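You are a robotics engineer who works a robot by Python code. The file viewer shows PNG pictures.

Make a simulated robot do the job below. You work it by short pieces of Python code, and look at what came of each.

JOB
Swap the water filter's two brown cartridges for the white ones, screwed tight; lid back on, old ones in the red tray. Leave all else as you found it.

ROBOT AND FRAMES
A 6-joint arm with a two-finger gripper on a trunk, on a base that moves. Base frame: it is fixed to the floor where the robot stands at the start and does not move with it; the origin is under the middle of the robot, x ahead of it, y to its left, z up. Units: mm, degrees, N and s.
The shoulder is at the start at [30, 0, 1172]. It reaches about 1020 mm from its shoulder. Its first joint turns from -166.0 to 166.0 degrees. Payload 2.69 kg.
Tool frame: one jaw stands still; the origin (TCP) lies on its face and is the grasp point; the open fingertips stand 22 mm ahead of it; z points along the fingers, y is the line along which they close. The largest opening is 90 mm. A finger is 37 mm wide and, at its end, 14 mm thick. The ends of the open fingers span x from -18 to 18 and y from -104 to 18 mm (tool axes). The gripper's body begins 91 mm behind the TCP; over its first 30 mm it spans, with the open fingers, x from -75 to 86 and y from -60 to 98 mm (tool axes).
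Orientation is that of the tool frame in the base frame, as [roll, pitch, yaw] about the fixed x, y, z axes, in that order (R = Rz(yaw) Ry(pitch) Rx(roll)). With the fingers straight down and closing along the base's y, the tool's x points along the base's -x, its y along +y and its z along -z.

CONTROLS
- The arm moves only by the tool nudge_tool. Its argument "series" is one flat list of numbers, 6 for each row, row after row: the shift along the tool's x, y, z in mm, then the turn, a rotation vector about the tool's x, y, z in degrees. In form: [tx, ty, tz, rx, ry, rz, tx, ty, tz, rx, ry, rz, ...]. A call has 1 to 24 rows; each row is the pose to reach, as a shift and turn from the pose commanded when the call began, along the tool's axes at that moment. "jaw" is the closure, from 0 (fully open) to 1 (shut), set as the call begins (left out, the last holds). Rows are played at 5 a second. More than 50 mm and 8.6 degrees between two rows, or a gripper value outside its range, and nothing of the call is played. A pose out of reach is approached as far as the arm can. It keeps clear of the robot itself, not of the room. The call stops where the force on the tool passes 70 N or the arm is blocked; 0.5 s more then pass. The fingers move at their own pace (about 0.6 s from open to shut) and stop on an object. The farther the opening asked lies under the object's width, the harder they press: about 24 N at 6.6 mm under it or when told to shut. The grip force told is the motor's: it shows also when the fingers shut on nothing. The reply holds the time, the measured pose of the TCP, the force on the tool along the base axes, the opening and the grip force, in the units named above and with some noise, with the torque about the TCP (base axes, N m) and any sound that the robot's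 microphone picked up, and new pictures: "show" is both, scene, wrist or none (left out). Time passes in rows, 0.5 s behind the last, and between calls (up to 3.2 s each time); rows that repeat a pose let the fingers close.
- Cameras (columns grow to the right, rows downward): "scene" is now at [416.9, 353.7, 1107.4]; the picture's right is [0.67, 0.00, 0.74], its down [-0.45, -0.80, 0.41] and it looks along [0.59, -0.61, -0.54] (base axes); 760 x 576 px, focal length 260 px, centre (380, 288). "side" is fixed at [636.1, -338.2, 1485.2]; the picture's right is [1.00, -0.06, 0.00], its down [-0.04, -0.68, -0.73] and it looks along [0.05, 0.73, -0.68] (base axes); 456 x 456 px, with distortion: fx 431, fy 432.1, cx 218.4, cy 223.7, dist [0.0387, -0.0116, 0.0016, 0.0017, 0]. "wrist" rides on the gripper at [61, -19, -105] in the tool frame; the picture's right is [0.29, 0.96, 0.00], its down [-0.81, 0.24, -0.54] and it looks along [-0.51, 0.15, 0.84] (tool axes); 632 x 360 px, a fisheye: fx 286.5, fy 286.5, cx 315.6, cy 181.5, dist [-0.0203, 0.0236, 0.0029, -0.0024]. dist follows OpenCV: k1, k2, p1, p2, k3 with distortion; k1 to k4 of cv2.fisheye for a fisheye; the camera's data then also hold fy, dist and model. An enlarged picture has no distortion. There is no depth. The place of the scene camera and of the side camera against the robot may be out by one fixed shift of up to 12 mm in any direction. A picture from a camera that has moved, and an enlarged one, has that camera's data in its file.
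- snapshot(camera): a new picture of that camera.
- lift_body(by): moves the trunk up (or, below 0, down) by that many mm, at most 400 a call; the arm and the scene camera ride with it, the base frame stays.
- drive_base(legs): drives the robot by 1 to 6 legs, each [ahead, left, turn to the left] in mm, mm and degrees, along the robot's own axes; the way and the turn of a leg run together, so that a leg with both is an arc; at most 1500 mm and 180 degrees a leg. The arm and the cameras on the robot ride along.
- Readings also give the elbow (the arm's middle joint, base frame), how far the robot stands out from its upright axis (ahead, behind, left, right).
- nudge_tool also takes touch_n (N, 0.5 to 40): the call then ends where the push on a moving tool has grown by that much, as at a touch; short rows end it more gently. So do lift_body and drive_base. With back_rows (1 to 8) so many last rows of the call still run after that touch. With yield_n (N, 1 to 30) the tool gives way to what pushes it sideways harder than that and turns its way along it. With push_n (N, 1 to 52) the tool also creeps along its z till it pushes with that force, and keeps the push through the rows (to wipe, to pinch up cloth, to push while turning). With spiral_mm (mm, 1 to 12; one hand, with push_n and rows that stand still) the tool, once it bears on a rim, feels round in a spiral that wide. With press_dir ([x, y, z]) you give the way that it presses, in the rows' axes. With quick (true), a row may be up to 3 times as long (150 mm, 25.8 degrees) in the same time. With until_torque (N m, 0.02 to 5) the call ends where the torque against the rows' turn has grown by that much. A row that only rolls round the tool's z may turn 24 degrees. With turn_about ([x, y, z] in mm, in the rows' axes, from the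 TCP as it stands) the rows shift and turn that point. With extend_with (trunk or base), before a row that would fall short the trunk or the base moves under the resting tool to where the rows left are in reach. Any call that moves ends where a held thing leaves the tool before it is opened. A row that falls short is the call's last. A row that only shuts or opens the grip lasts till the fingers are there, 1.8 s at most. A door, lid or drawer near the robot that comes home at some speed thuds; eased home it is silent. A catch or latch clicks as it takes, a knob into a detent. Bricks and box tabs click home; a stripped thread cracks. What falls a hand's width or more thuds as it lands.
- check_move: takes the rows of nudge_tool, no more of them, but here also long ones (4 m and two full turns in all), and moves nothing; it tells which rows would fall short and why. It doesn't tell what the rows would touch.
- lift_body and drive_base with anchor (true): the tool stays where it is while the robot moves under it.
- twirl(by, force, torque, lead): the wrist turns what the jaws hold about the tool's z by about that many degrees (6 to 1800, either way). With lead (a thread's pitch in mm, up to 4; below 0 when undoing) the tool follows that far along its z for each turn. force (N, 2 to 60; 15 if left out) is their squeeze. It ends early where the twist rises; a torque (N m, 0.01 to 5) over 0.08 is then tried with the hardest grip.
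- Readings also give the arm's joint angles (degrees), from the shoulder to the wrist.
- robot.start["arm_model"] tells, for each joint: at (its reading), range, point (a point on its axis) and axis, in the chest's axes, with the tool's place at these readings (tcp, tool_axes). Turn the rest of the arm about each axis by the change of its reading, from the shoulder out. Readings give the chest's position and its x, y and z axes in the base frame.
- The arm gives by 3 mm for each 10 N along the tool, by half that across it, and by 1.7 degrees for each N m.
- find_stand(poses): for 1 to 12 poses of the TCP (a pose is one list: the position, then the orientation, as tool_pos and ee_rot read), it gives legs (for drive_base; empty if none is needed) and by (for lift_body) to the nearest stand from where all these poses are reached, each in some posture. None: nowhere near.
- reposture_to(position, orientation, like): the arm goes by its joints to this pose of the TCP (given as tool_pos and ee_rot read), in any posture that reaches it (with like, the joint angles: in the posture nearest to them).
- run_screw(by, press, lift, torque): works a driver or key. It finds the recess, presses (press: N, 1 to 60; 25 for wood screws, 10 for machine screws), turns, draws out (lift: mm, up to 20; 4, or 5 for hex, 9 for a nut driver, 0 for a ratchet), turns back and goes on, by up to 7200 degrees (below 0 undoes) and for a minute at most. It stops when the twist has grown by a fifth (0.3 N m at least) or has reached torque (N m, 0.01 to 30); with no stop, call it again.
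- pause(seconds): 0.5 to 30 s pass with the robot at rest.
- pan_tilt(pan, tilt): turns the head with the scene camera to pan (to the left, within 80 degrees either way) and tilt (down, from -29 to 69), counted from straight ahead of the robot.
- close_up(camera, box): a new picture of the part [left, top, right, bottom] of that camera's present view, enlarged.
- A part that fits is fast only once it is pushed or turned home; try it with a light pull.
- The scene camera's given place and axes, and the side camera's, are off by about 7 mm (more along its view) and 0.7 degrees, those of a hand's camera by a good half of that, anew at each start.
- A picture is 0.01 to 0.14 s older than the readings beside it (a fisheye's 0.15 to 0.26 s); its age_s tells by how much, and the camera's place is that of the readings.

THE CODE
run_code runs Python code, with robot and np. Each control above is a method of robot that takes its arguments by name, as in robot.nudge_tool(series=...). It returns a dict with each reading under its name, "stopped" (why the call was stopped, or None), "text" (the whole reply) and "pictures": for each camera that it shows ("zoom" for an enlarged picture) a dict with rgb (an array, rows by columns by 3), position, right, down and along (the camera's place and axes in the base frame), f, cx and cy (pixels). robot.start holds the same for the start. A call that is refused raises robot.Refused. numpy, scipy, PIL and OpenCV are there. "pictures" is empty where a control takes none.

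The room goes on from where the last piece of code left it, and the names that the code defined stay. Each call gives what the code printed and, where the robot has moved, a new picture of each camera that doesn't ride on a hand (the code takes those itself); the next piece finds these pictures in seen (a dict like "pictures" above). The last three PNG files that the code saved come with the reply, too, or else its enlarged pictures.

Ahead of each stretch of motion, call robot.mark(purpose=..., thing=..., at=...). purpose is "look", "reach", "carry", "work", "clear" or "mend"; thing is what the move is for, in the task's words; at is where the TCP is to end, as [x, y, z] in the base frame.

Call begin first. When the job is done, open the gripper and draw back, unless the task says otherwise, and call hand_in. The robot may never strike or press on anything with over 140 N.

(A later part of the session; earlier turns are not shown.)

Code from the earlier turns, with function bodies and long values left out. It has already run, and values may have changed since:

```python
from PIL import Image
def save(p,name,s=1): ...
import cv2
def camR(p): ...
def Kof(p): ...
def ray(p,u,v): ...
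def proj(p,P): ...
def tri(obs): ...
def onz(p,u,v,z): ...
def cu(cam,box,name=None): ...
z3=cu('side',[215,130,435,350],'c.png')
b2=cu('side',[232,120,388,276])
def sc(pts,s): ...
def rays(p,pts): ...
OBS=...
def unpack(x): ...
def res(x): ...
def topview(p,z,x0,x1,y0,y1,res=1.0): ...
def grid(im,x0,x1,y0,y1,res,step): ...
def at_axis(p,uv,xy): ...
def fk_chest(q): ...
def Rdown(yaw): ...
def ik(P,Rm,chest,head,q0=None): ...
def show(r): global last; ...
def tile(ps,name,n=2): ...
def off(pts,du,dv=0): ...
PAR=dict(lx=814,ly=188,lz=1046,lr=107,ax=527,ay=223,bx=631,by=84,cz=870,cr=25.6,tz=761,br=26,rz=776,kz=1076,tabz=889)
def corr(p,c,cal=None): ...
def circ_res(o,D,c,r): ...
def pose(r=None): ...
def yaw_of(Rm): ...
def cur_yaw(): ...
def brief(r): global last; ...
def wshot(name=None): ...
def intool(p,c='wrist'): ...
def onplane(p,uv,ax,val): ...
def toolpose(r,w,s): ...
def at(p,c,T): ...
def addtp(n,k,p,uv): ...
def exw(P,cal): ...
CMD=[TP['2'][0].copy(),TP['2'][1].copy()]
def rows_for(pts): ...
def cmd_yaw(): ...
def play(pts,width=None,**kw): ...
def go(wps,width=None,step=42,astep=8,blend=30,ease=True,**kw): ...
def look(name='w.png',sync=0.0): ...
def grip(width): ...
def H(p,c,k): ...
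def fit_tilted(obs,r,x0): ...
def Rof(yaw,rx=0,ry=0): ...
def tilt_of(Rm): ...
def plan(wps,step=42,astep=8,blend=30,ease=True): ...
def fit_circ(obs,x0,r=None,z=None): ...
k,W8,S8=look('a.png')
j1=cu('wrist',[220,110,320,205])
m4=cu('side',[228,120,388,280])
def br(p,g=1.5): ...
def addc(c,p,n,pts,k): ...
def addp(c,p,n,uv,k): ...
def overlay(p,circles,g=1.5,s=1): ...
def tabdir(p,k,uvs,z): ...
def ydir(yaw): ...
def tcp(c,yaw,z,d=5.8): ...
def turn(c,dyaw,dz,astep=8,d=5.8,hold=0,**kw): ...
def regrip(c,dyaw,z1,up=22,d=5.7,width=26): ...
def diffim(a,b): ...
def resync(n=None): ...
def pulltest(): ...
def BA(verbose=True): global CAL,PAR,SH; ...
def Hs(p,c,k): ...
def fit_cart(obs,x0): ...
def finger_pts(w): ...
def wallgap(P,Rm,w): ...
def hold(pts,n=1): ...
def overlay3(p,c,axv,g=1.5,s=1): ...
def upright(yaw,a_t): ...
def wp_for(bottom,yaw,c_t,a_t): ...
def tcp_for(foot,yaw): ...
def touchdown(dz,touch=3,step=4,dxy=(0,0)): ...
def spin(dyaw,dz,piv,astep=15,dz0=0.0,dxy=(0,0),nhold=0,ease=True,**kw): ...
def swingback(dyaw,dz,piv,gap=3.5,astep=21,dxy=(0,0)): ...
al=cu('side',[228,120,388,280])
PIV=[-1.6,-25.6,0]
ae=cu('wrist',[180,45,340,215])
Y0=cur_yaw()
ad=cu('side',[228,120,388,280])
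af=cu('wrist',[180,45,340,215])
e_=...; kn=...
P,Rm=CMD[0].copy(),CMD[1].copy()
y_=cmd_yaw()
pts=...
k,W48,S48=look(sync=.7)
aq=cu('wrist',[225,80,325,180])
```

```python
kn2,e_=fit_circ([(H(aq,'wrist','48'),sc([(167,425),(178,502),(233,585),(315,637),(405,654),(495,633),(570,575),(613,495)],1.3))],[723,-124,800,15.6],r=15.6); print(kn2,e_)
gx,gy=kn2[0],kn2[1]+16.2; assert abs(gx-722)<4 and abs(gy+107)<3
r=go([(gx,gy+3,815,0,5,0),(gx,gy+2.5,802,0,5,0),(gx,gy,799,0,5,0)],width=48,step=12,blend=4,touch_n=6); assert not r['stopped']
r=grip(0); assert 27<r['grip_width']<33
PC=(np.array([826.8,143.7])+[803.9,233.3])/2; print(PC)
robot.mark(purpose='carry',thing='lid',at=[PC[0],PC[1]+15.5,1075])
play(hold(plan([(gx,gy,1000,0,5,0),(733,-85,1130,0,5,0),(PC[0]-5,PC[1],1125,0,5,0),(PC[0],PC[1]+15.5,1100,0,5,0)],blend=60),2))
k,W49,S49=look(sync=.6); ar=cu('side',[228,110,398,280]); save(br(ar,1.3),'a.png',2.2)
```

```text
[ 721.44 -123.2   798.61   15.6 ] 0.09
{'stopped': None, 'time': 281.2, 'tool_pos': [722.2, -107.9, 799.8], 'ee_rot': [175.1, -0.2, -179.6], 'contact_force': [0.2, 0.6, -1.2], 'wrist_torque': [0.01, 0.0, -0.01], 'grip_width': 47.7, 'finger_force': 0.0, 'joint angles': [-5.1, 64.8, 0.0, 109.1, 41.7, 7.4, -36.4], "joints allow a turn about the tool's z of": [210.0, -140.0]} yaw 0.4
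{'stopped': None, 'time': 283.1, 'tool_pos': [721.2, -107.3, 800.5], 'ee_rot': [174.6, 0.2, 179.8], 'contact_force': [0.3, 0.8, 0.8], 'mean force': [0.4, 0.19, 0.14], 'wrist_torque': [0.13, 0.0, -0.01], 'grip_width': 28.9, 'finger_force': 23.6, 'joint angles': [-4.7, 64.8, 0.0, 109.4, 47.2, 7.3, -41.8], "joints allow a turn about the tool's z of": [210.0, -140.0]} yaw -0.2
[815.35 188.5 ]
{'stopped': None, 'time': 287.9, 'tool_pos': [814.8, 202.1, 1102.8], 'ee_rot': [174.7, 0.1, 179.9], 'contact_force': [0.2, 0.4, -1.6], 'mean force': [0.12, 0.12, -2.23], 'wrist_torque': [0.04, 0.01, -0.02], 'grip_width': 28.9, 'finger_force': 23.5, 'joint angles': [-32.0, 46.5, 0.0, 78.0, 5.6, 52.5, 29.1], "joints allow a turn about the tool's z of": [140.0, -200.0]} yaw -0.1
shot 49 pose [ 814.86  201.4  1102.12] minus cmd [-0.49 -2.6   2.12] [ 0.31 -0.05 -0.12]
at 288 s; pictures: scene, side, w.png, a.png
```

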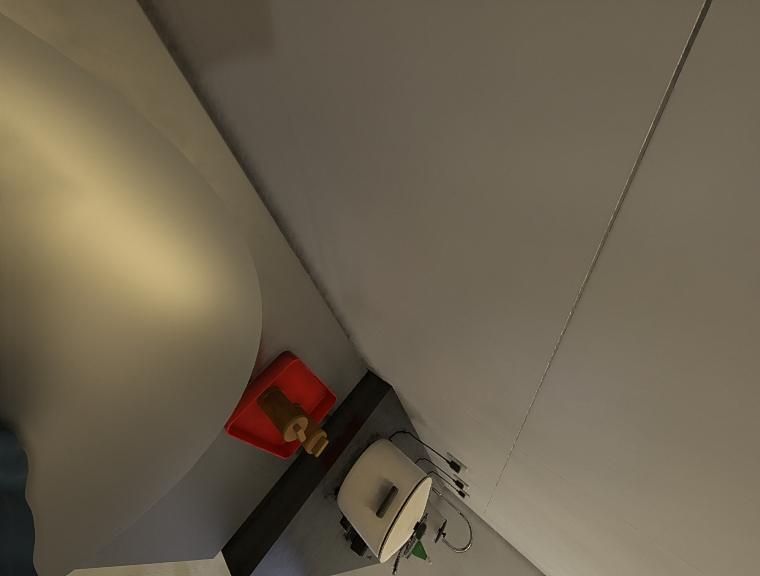

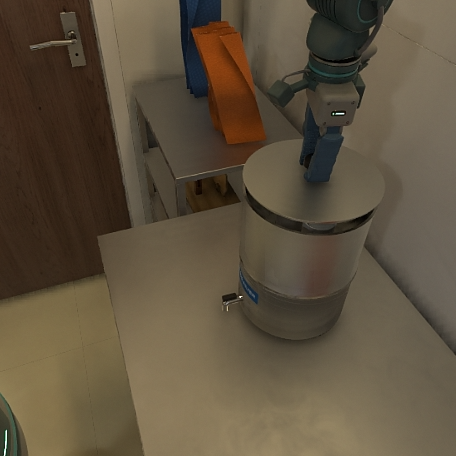

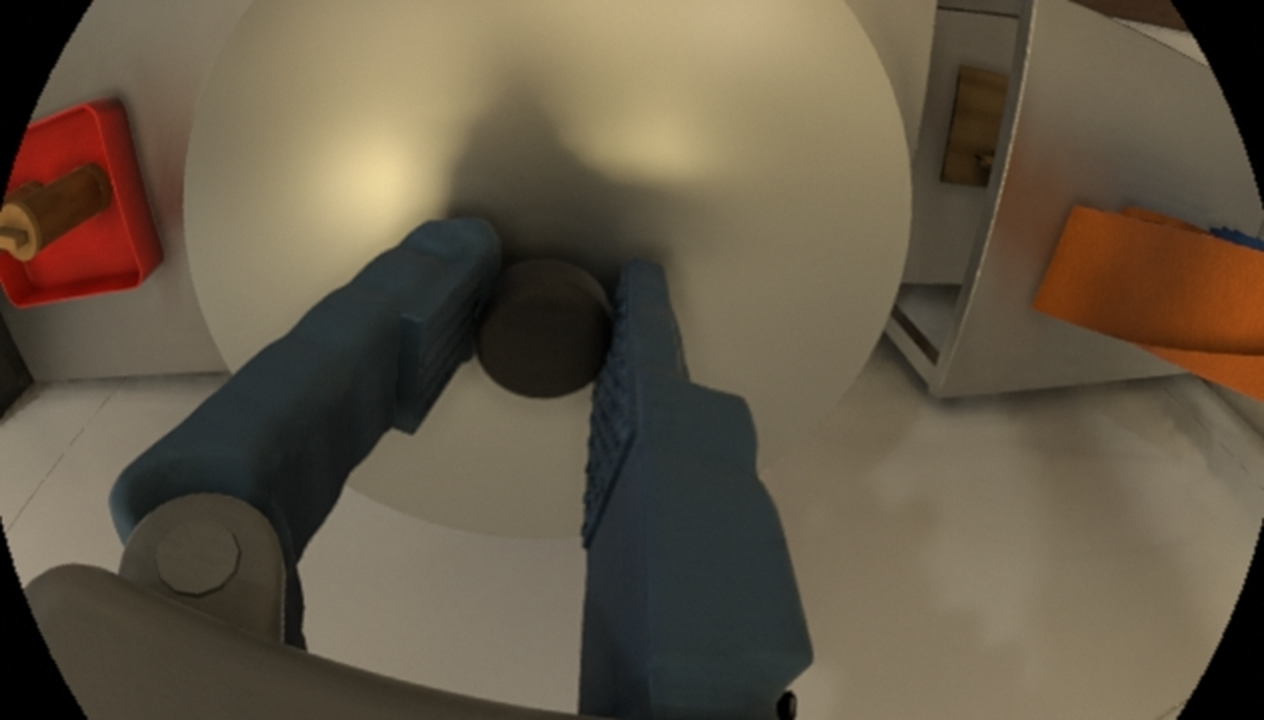

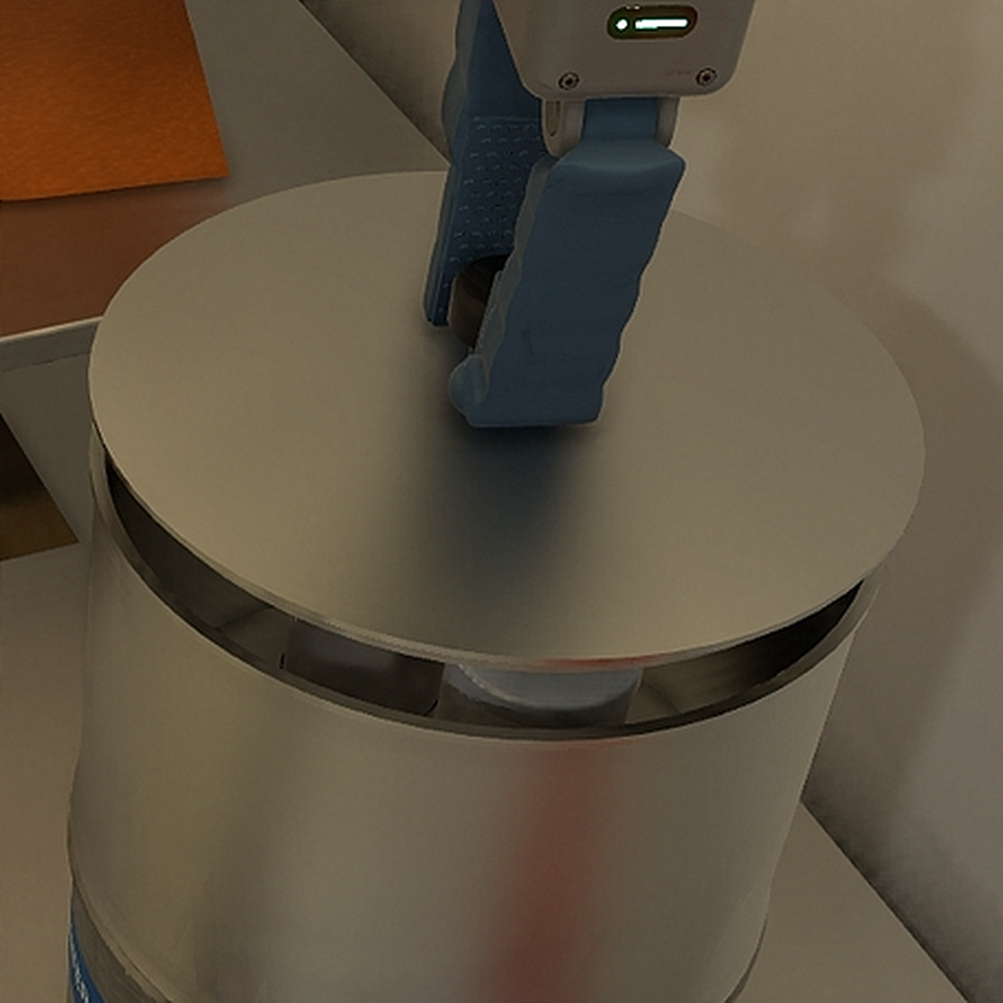

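```python
obw=[(H(W49,'wrist','49'),sc([(235,20),(200,100),(183,195),(194,295),(222,368),(375,498),(455,528),(545,538),(840,400),(885,325),(911,215),(901,110),(863,22)],2))]
obc=[(H(S49,'scene','49'),[(10,9),(110,77),(185,147),(240,228),(262,315),(246,388),(205,452),(145,512)])]
obs=[(corr(ar,'side'),sc([(88,375),(108,300),(170,240),(270,194),(400,172),(720,232),(830,299),(900,378),(925,460),(900,537),(830,601),(720,645),(590,659),(450,649),(320,614),(200,550),(120,468)],2.2))]
for n,o in(('wrist',obw),('side',obs),('wrist+side',obw+obs),('all',obw+obs+obc)): print(n,fit_tilted(o,PAR['lr'],[815,188,1072,0,0]))
print('start lid by side',fit_tilted([(corr(b2,'side'),OBS[1][3])],PAR['lr'],[815,188,1045,0,0]))
def edgefit(p,c,r,sign,ths,span=2.5):
    g=cv2.GaussianBlur(cv2.cvtColor(p['rgb'],cv2.COLOR_RGB2GRAY).astype(np.float32),(0,0),.7); pts=[]
    for th in np.radians(ths):
        rr=r+np.linspace(-span,span,51); uv=proj(p,np.c_[c[0]+rr*np.cos(th),c[1]+rr*np.sin(th),c[2]+0*rr]).astype(np.float32)
        v=cv2.remap(g,uv[None,:,0],uv[None,:,1],cv2.INTER_CUBIC)[0]; d=sign*np.gradient(np.convolve(np.pad(v,3,'edge'),np.ones(7)/7,'valid')); pts.append(tuple(uv[np.argmax(d)]))
    return pts
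ths=list(range(105,230,8))+list(range(-40,40,8))
for n,p,c0 in(('start',m4,(813,190)),('now',al,(815,188))):
    q=corr(p,'side'); c=np.r_[c0,PAR['zi']]
    for _ in range(2): cc_,e_=fit_circ([(q,edgefit(q,c,102.6,1,ths))],[*c,102.6],z=PAR['zi']); c=cc_[:3]
    print(n,'rim',cc_,e_)
```

```text
wrist (array([ 815.  ,  186.86, 1073.66,   -2.63,    1.06]), np.float64(0.5535732915439395))
side (array([ 814.41,  184.1 , 1073.13,   -1.37,    0.61]), np.float64(0.19836252228288606))
wrist+side (array([ 814.48,  184.71, 1073.02,   -1.22,    0.55]), np.float64(0.5346602918278199))
all (array([ 814.98,  185.  , 1072.94,   -1.23,    0.51]), np.float64(0.6773280364298812))
start lid by side (array([ 813.62,  190.64, 1046.67,   -0.09,    0.18]), np.float64(0.20061226216889125))
start rim [ 813.51  191.67 1043.86  102.73] 0.06
now rim [ 815.44  188.58 1043.86  102.76] 0.06
at 288 s; pictures: none, as the robot has not moved
```

```python
P=CMD[0].copy(); t_=tilt_of(CMD[1])+[1.25,-.4]; Rm=Rof(cmd_yaw(),*t_); P2=P+[.9,3.3,0]
pts=[(P+[.45,1.7,-4],Rof(cmd_yaw(),*(t_-[.6,-.2])))]+[(P2-[0,0,z],Rm) for z in (8,12,15,18,20,22,24,26,28,30,32)]
r=play(pts,touch_n=5)
T=resync(); CMD[:]=[np.r_[P2[:2],T[0][2]],Rm]
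k,W50,S50=look(); ar2=cu('side',[232,120,388,276]); save(br(ar2,1.3),'a.png',2); save(diffim(b2,ar2),'b.png',2)
```

```text
{'stopped': "stopped in row 10: the force on the tool changed by as much as was asked; the commanded pose now lies on the row's line, as far along as the tool got", 'time': 290.4, 'tool_pos': [815.7, 204.2, 1077.9], 'ee_rot': [173.5, 0.7, 179.8], 'contact_force': [-1.0, -2.2, -1.2], 'wrist_torque': [0.05, -0.01, -0.03], 'grip_width': 28.9, 'finger_force': 23.2, 'joint angles': [-32.0, 48.1, 0.0, 78.9, 6.7, 48.9, 28.1], "joints allow a turn about the tool's z of": [140.0, -200.0], 'stopped in row 10': "the force on the tool changed by as much as was asked; the commanded pose now lies on the row's line, as far along as the tool got"} yaw -0.2
shot 50 pose [ 815.94  204.03 1078.18] minus cmd [-0.02 -1.71  0.  ] [ 0.01 -0.17 -0.04]
at 290 s; pictures: scene, side, w.png, a.png, b.png
```

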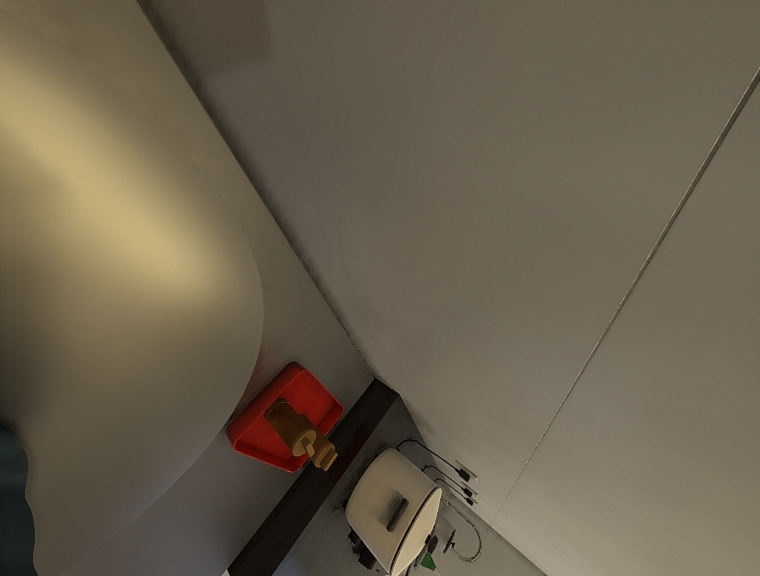

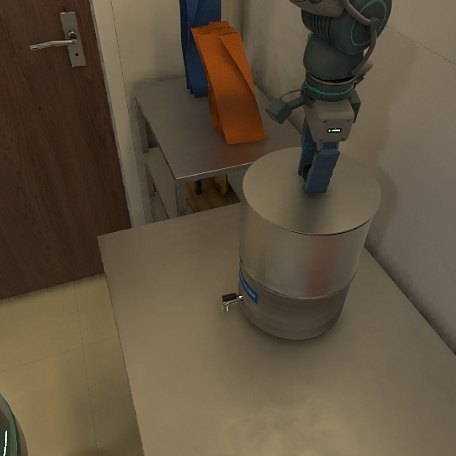

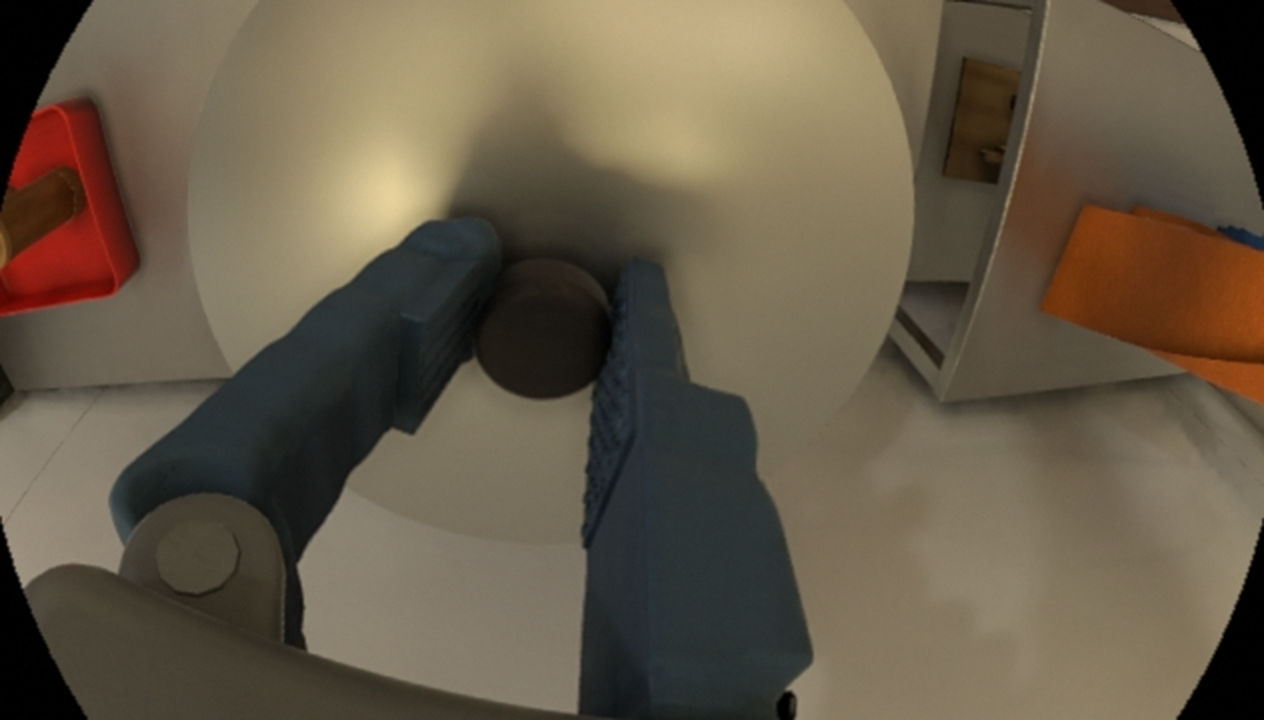

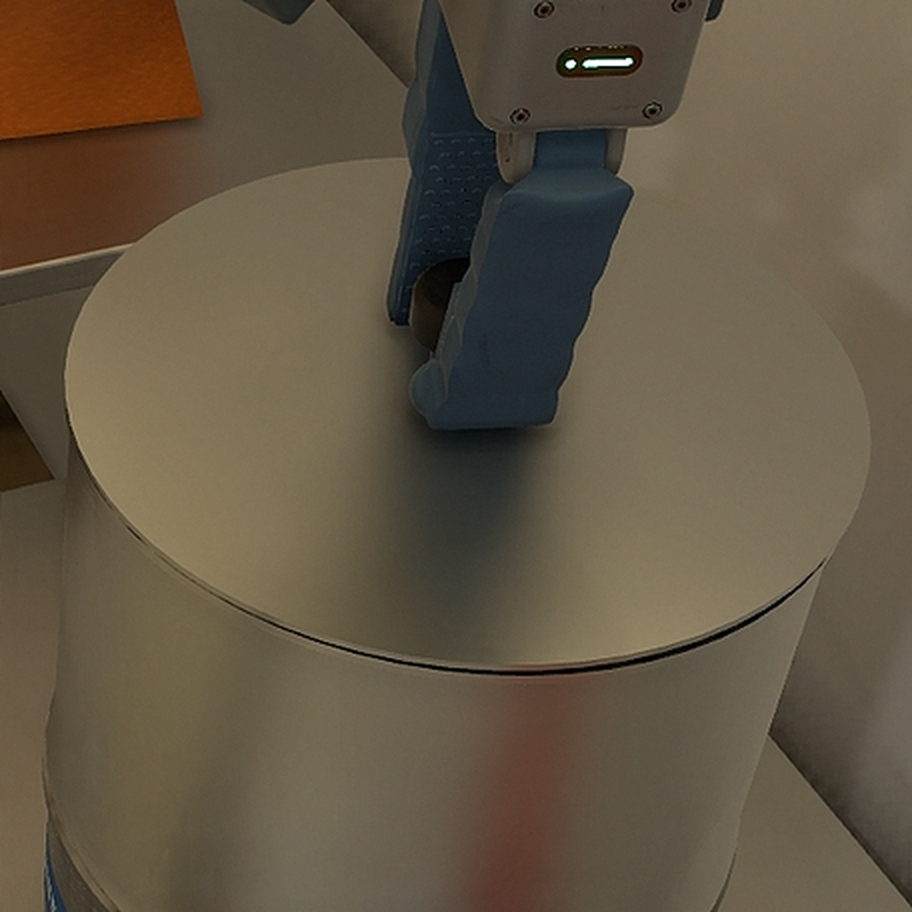

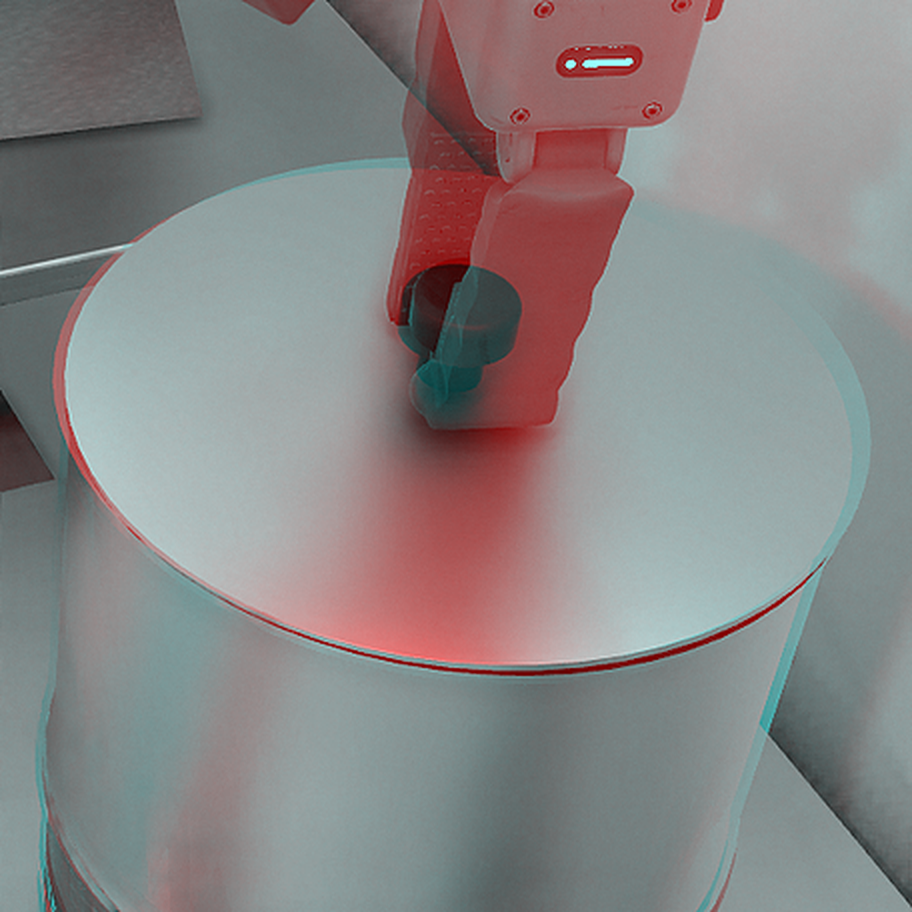

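```python
obs=[(corr(ar2,'side'),sc([(64,372),(84,303),(140,239),(230,186),(330,162),(400,157),(680,222),(770,281),(840,355),(871,445),(850,525),(780,594),(680,643),(550,665),(420,659),(300,626),(190,572),(105,488)],2))]
obw=[(H(W50,'wrist','50'),sc([(243,20),(205,100),(188,200),(199,300),(225,370),(375,500),(455,532),(545,544),(845,405),(888,330),(914,215),(903,110),(865,22)],2))]
print(fit_tilted(obs,PAR['lr'],[815,188,1050,0,0]),fit_tilted(obs+obw,PAR['lr'],[815,188,1050,0,0]))
as1=cu('side',[232,165,308,241]); as2=cu('side',[315,175,391,251]); tile([br(as1,1.5),br(as2,1.5)],'a.png'); save(np.array(Image.open('a.png')),'a.png',1.5)
```

```text
(array([ 816.52,  189.86, 1048.56,    0.92,   -0.42]), np.float64(0.5194882164614228)) (array([ 816.19,  188.93, 1049.51,    0.77,   -0.58]), np.float64(0.6476135231375428))
at 290 s; pictures: a.png
```

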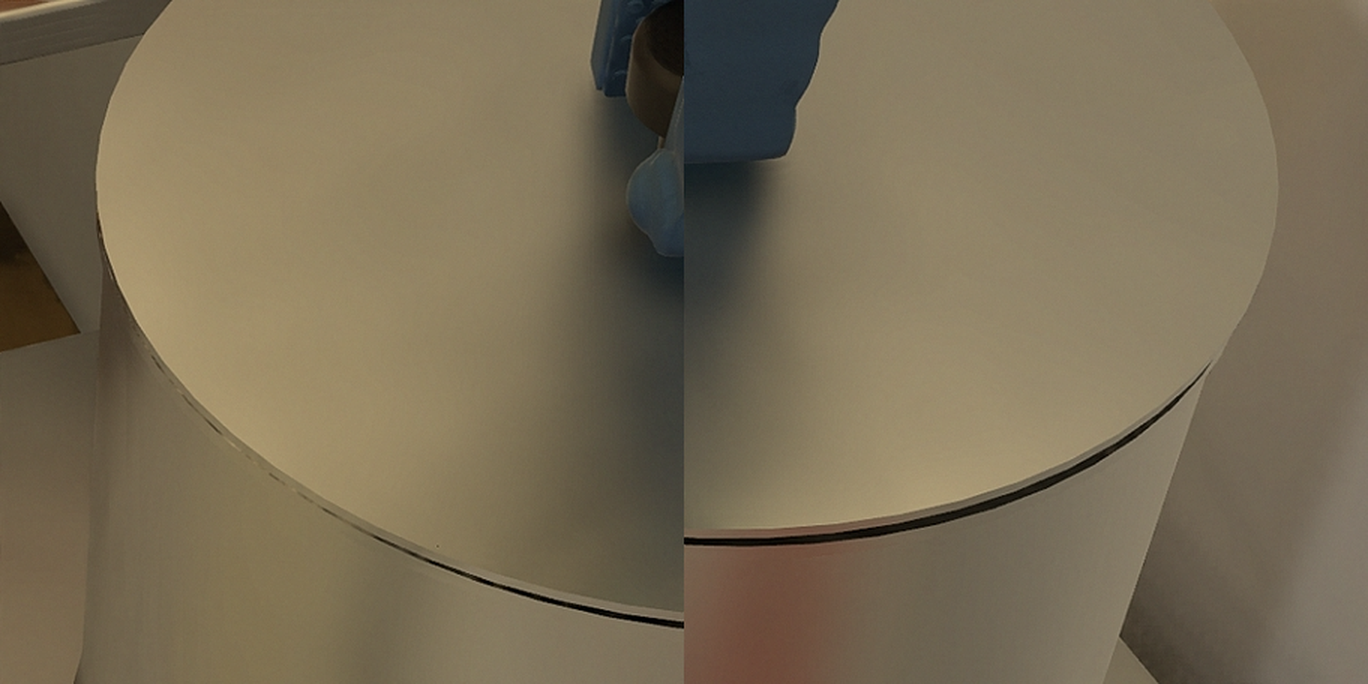

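```python
robot.mark(purpose='work',thing='lid',at=[815.2,203.5,1075.5])
r=touchdown(8,touch=12,step=1.5,dxy=(-.8,-2.0))
k,W51,S51=look(None); ar3=cu('side',[232,120,388,276]); save(br(ar3,1.3),'a.png',2); save(diffim(b2,ar3),'b.png',2)
```

```text
{'stopped': None, 'time': 291.8, 'tool_pos': [815.6, 204.3, 1076.1], 'ee_rot': [173.8, 0.5, 179.8], 'contact_force': [0.0, -1.8, 7.3], 'wrist_torque': [-0.19, 0.12, 0.02], 'grip_width': 28.9, 'finger_force': 23.3, 'joint angles': [-32.0, 48.5, 0.0, 78.9, 6.5, 48.8, 28.1], "joints allow a turn about the tool's z of": [140.0, -200.0]} yaw -0.2
shot 51 pose [ 815.34  204.53 1075.59] minus cmd [0.19 0.79 5.41] [-0.24 -0.15  0.02]
at 292 s; pictures: scene, side, a.png, b.png
```

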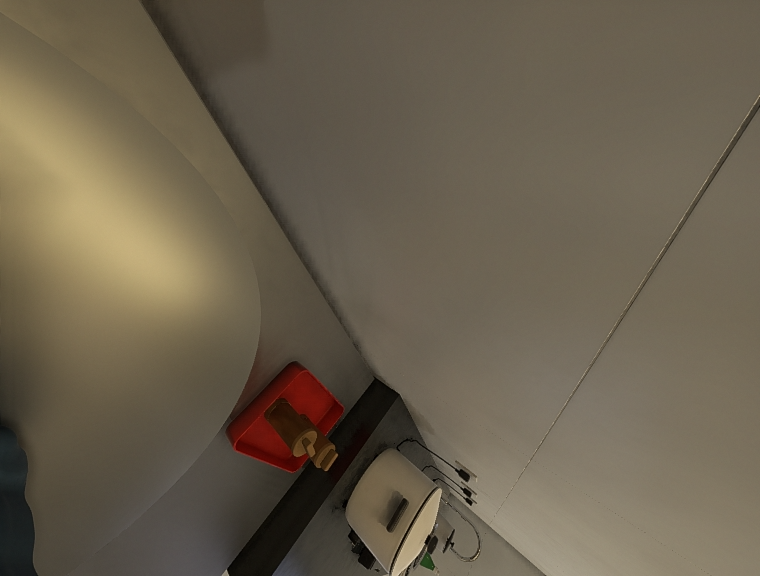

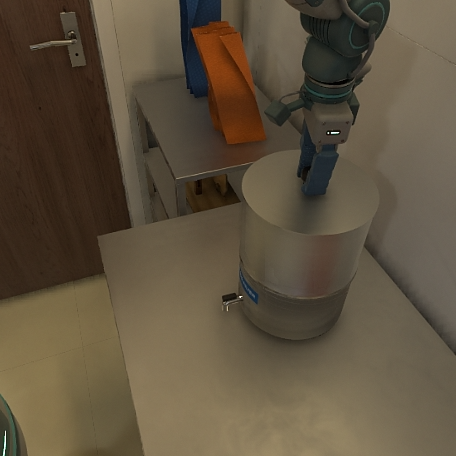

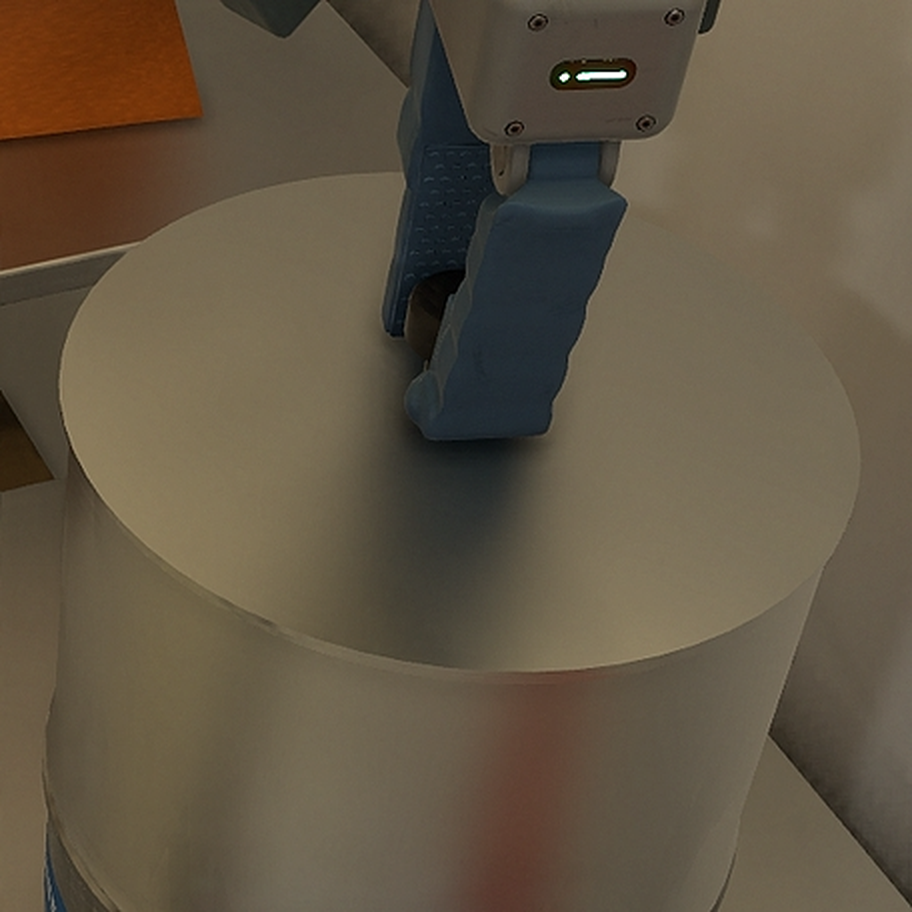

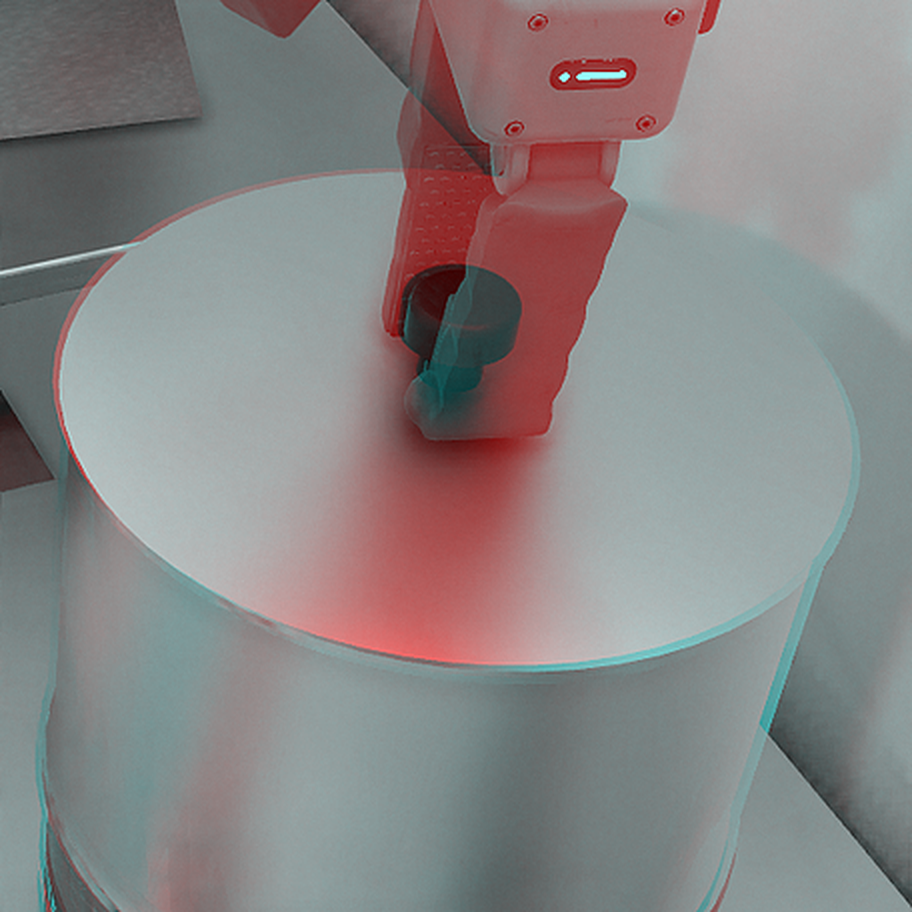

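```python
robot.mark(purpose='clear',thing='lid',at=[600,150,1160])
P,Rm=CMD[0]+[0,0,4.5],CMD[1].copy(); t_=tilt_of(Rm)
play([(P,Rm),(P,Rm)],width=60)
pts=[(P+[0,3,2],Rm),(P+[0,4,9],Rm)]+plan([(*(P+[0,4,6]),0,*t_),(*(P+[0,4,75]),0,*(t_*.7)),(600,150,1160,0,0,0)],blend=35)[1:]
play(pts,width=90)
k,W52,S52=look(); at1=cu('side',[215,130,435,350]); save(diffim(z3,at1),'a.png',2); at2=cu('scene',[200,0,520,400]); save(br(at2,1.3),'b.png',1.4)
```

```text
{'stopped': None, 'time': 292.7, 'tool_pos': [815.7, 204.6, 1076.3], 'ee_rot': [173.9, 0.5, 180.0], 'contact_force': [-0.1, 0.0, -0.4], 'wrist_torque': [0.0, 0.03, -0.04], 'grip_width': 59.3, 'finger_force': 0.0, 'joint angles': [-32.0, 48.4, 0.0, 79.0, 6.5, 48.8, 28.2], "joints allow a turn about the tool's z of": [140.0, -200.0]} yaw -0.0
{'stopped': None, 'time': 295.1, 'tool_pos': [600.7, 148.4, 1160.1], 'ee_rot': [-179.9, 0.1, 179.9], 'contact_force': [-0.6, 0.1, 0.5], 'wrist_torque': [0.02, -0.03, 0.01], 'grip_width': 89.5, 'finger_force': 0.1, 'joint angles': [-43.0, 19.8, 0.0, 115.7, -0.2, 44.3, 43.6], "joints allow a turn about the tool's z of": [130.0, -210.0]} yaw -0.1
shot 52 pose [ 599.8   148.48 1160.27] minus cmd [-0.2  -1.52  0.27] [-0.09 -0.05 -0.17]
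at 295 s; pictures: scene, side, w.png, a.png, b.png
```

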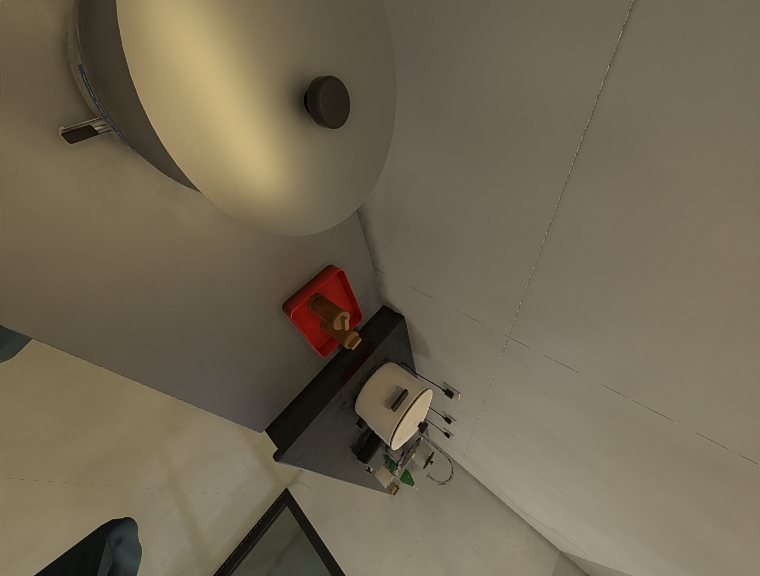

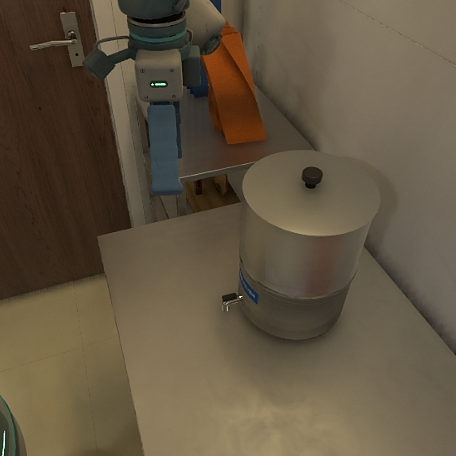

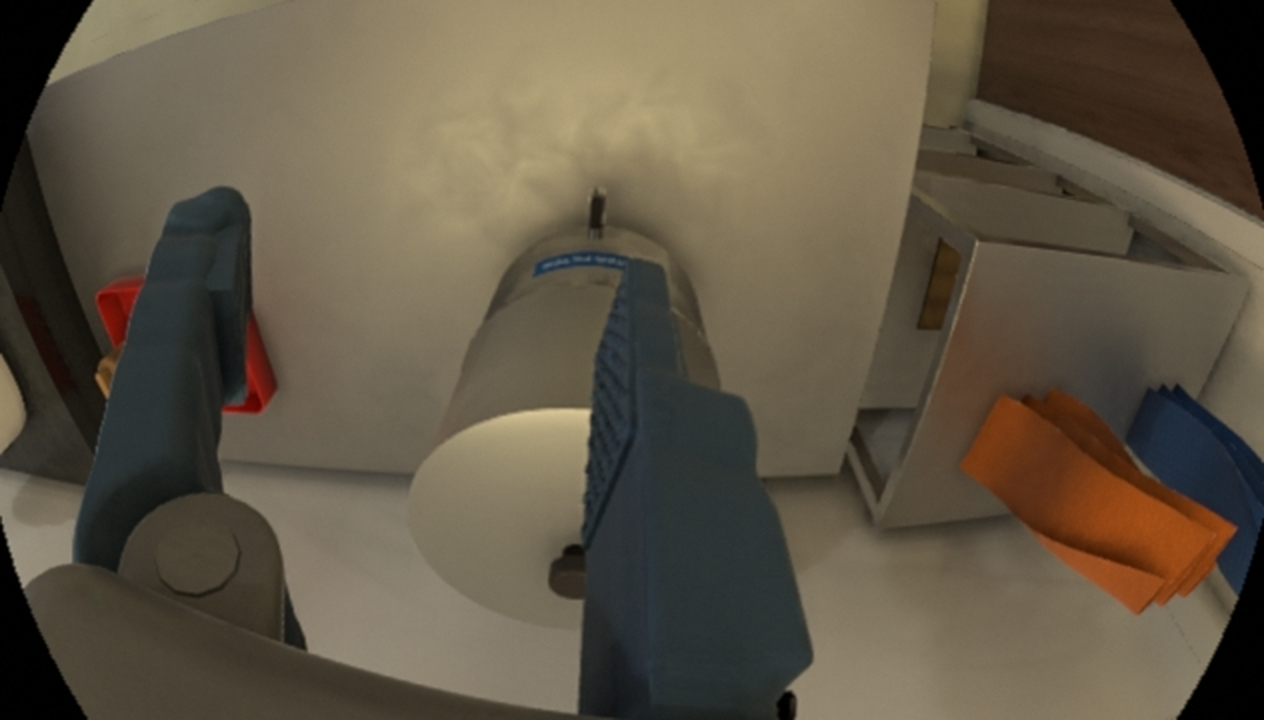

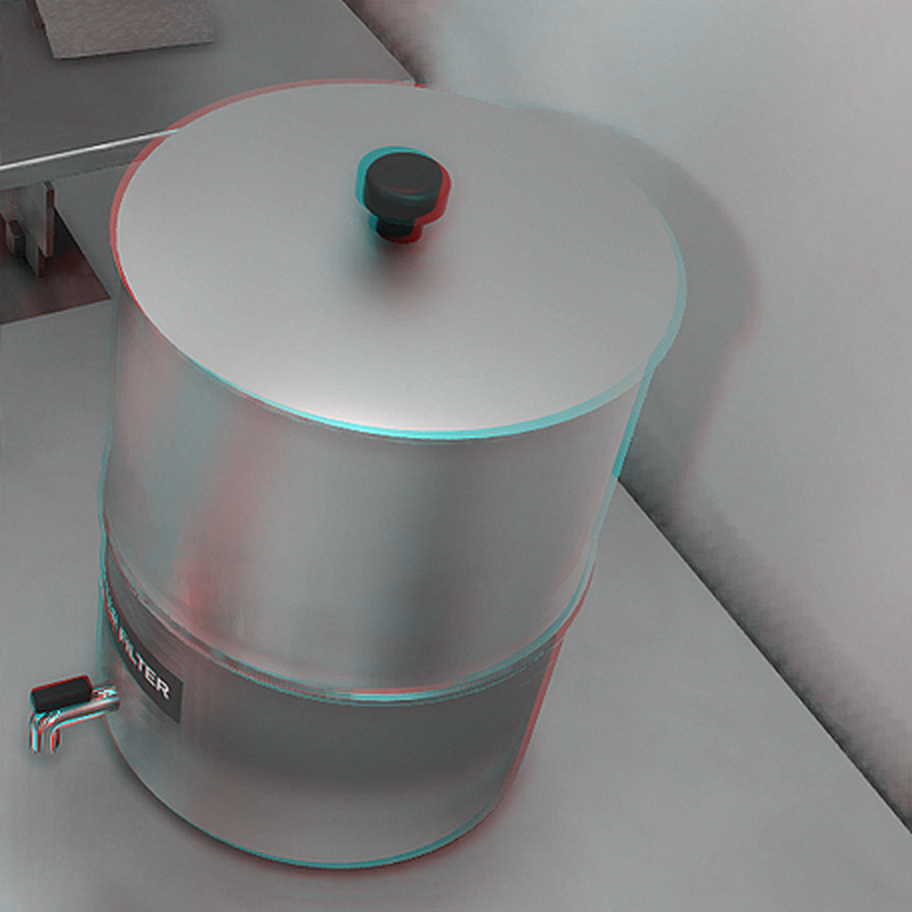

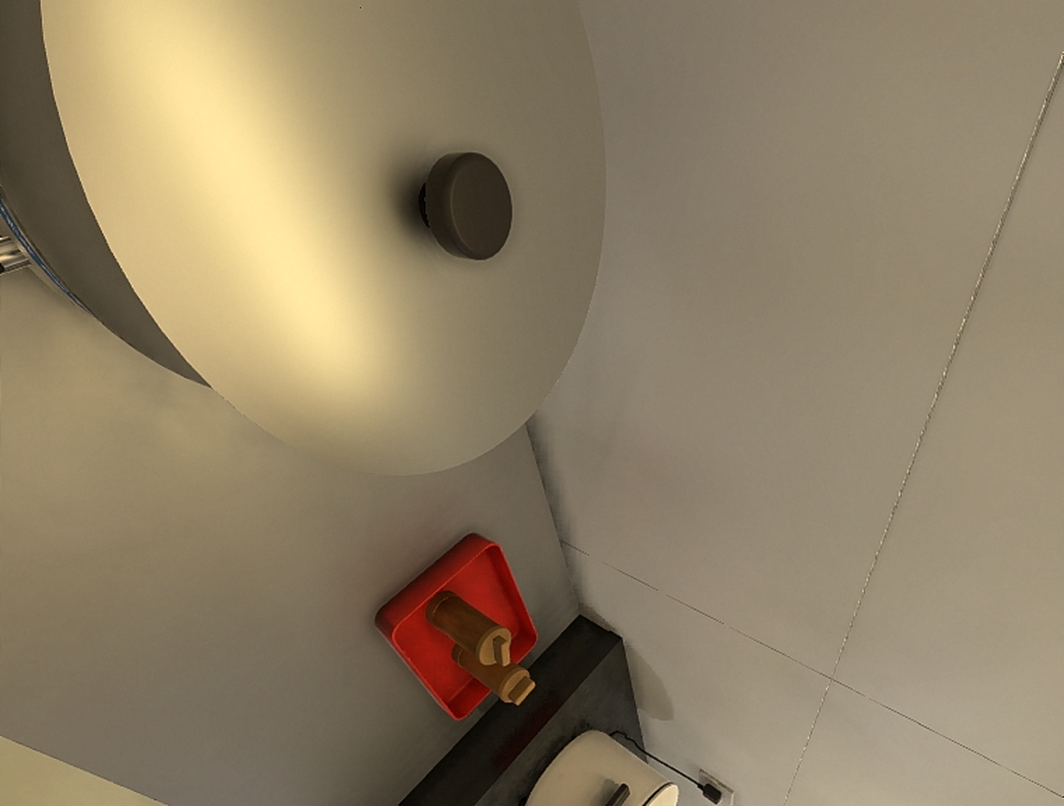

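Request:
hand_in()

```text
Handed in.
```

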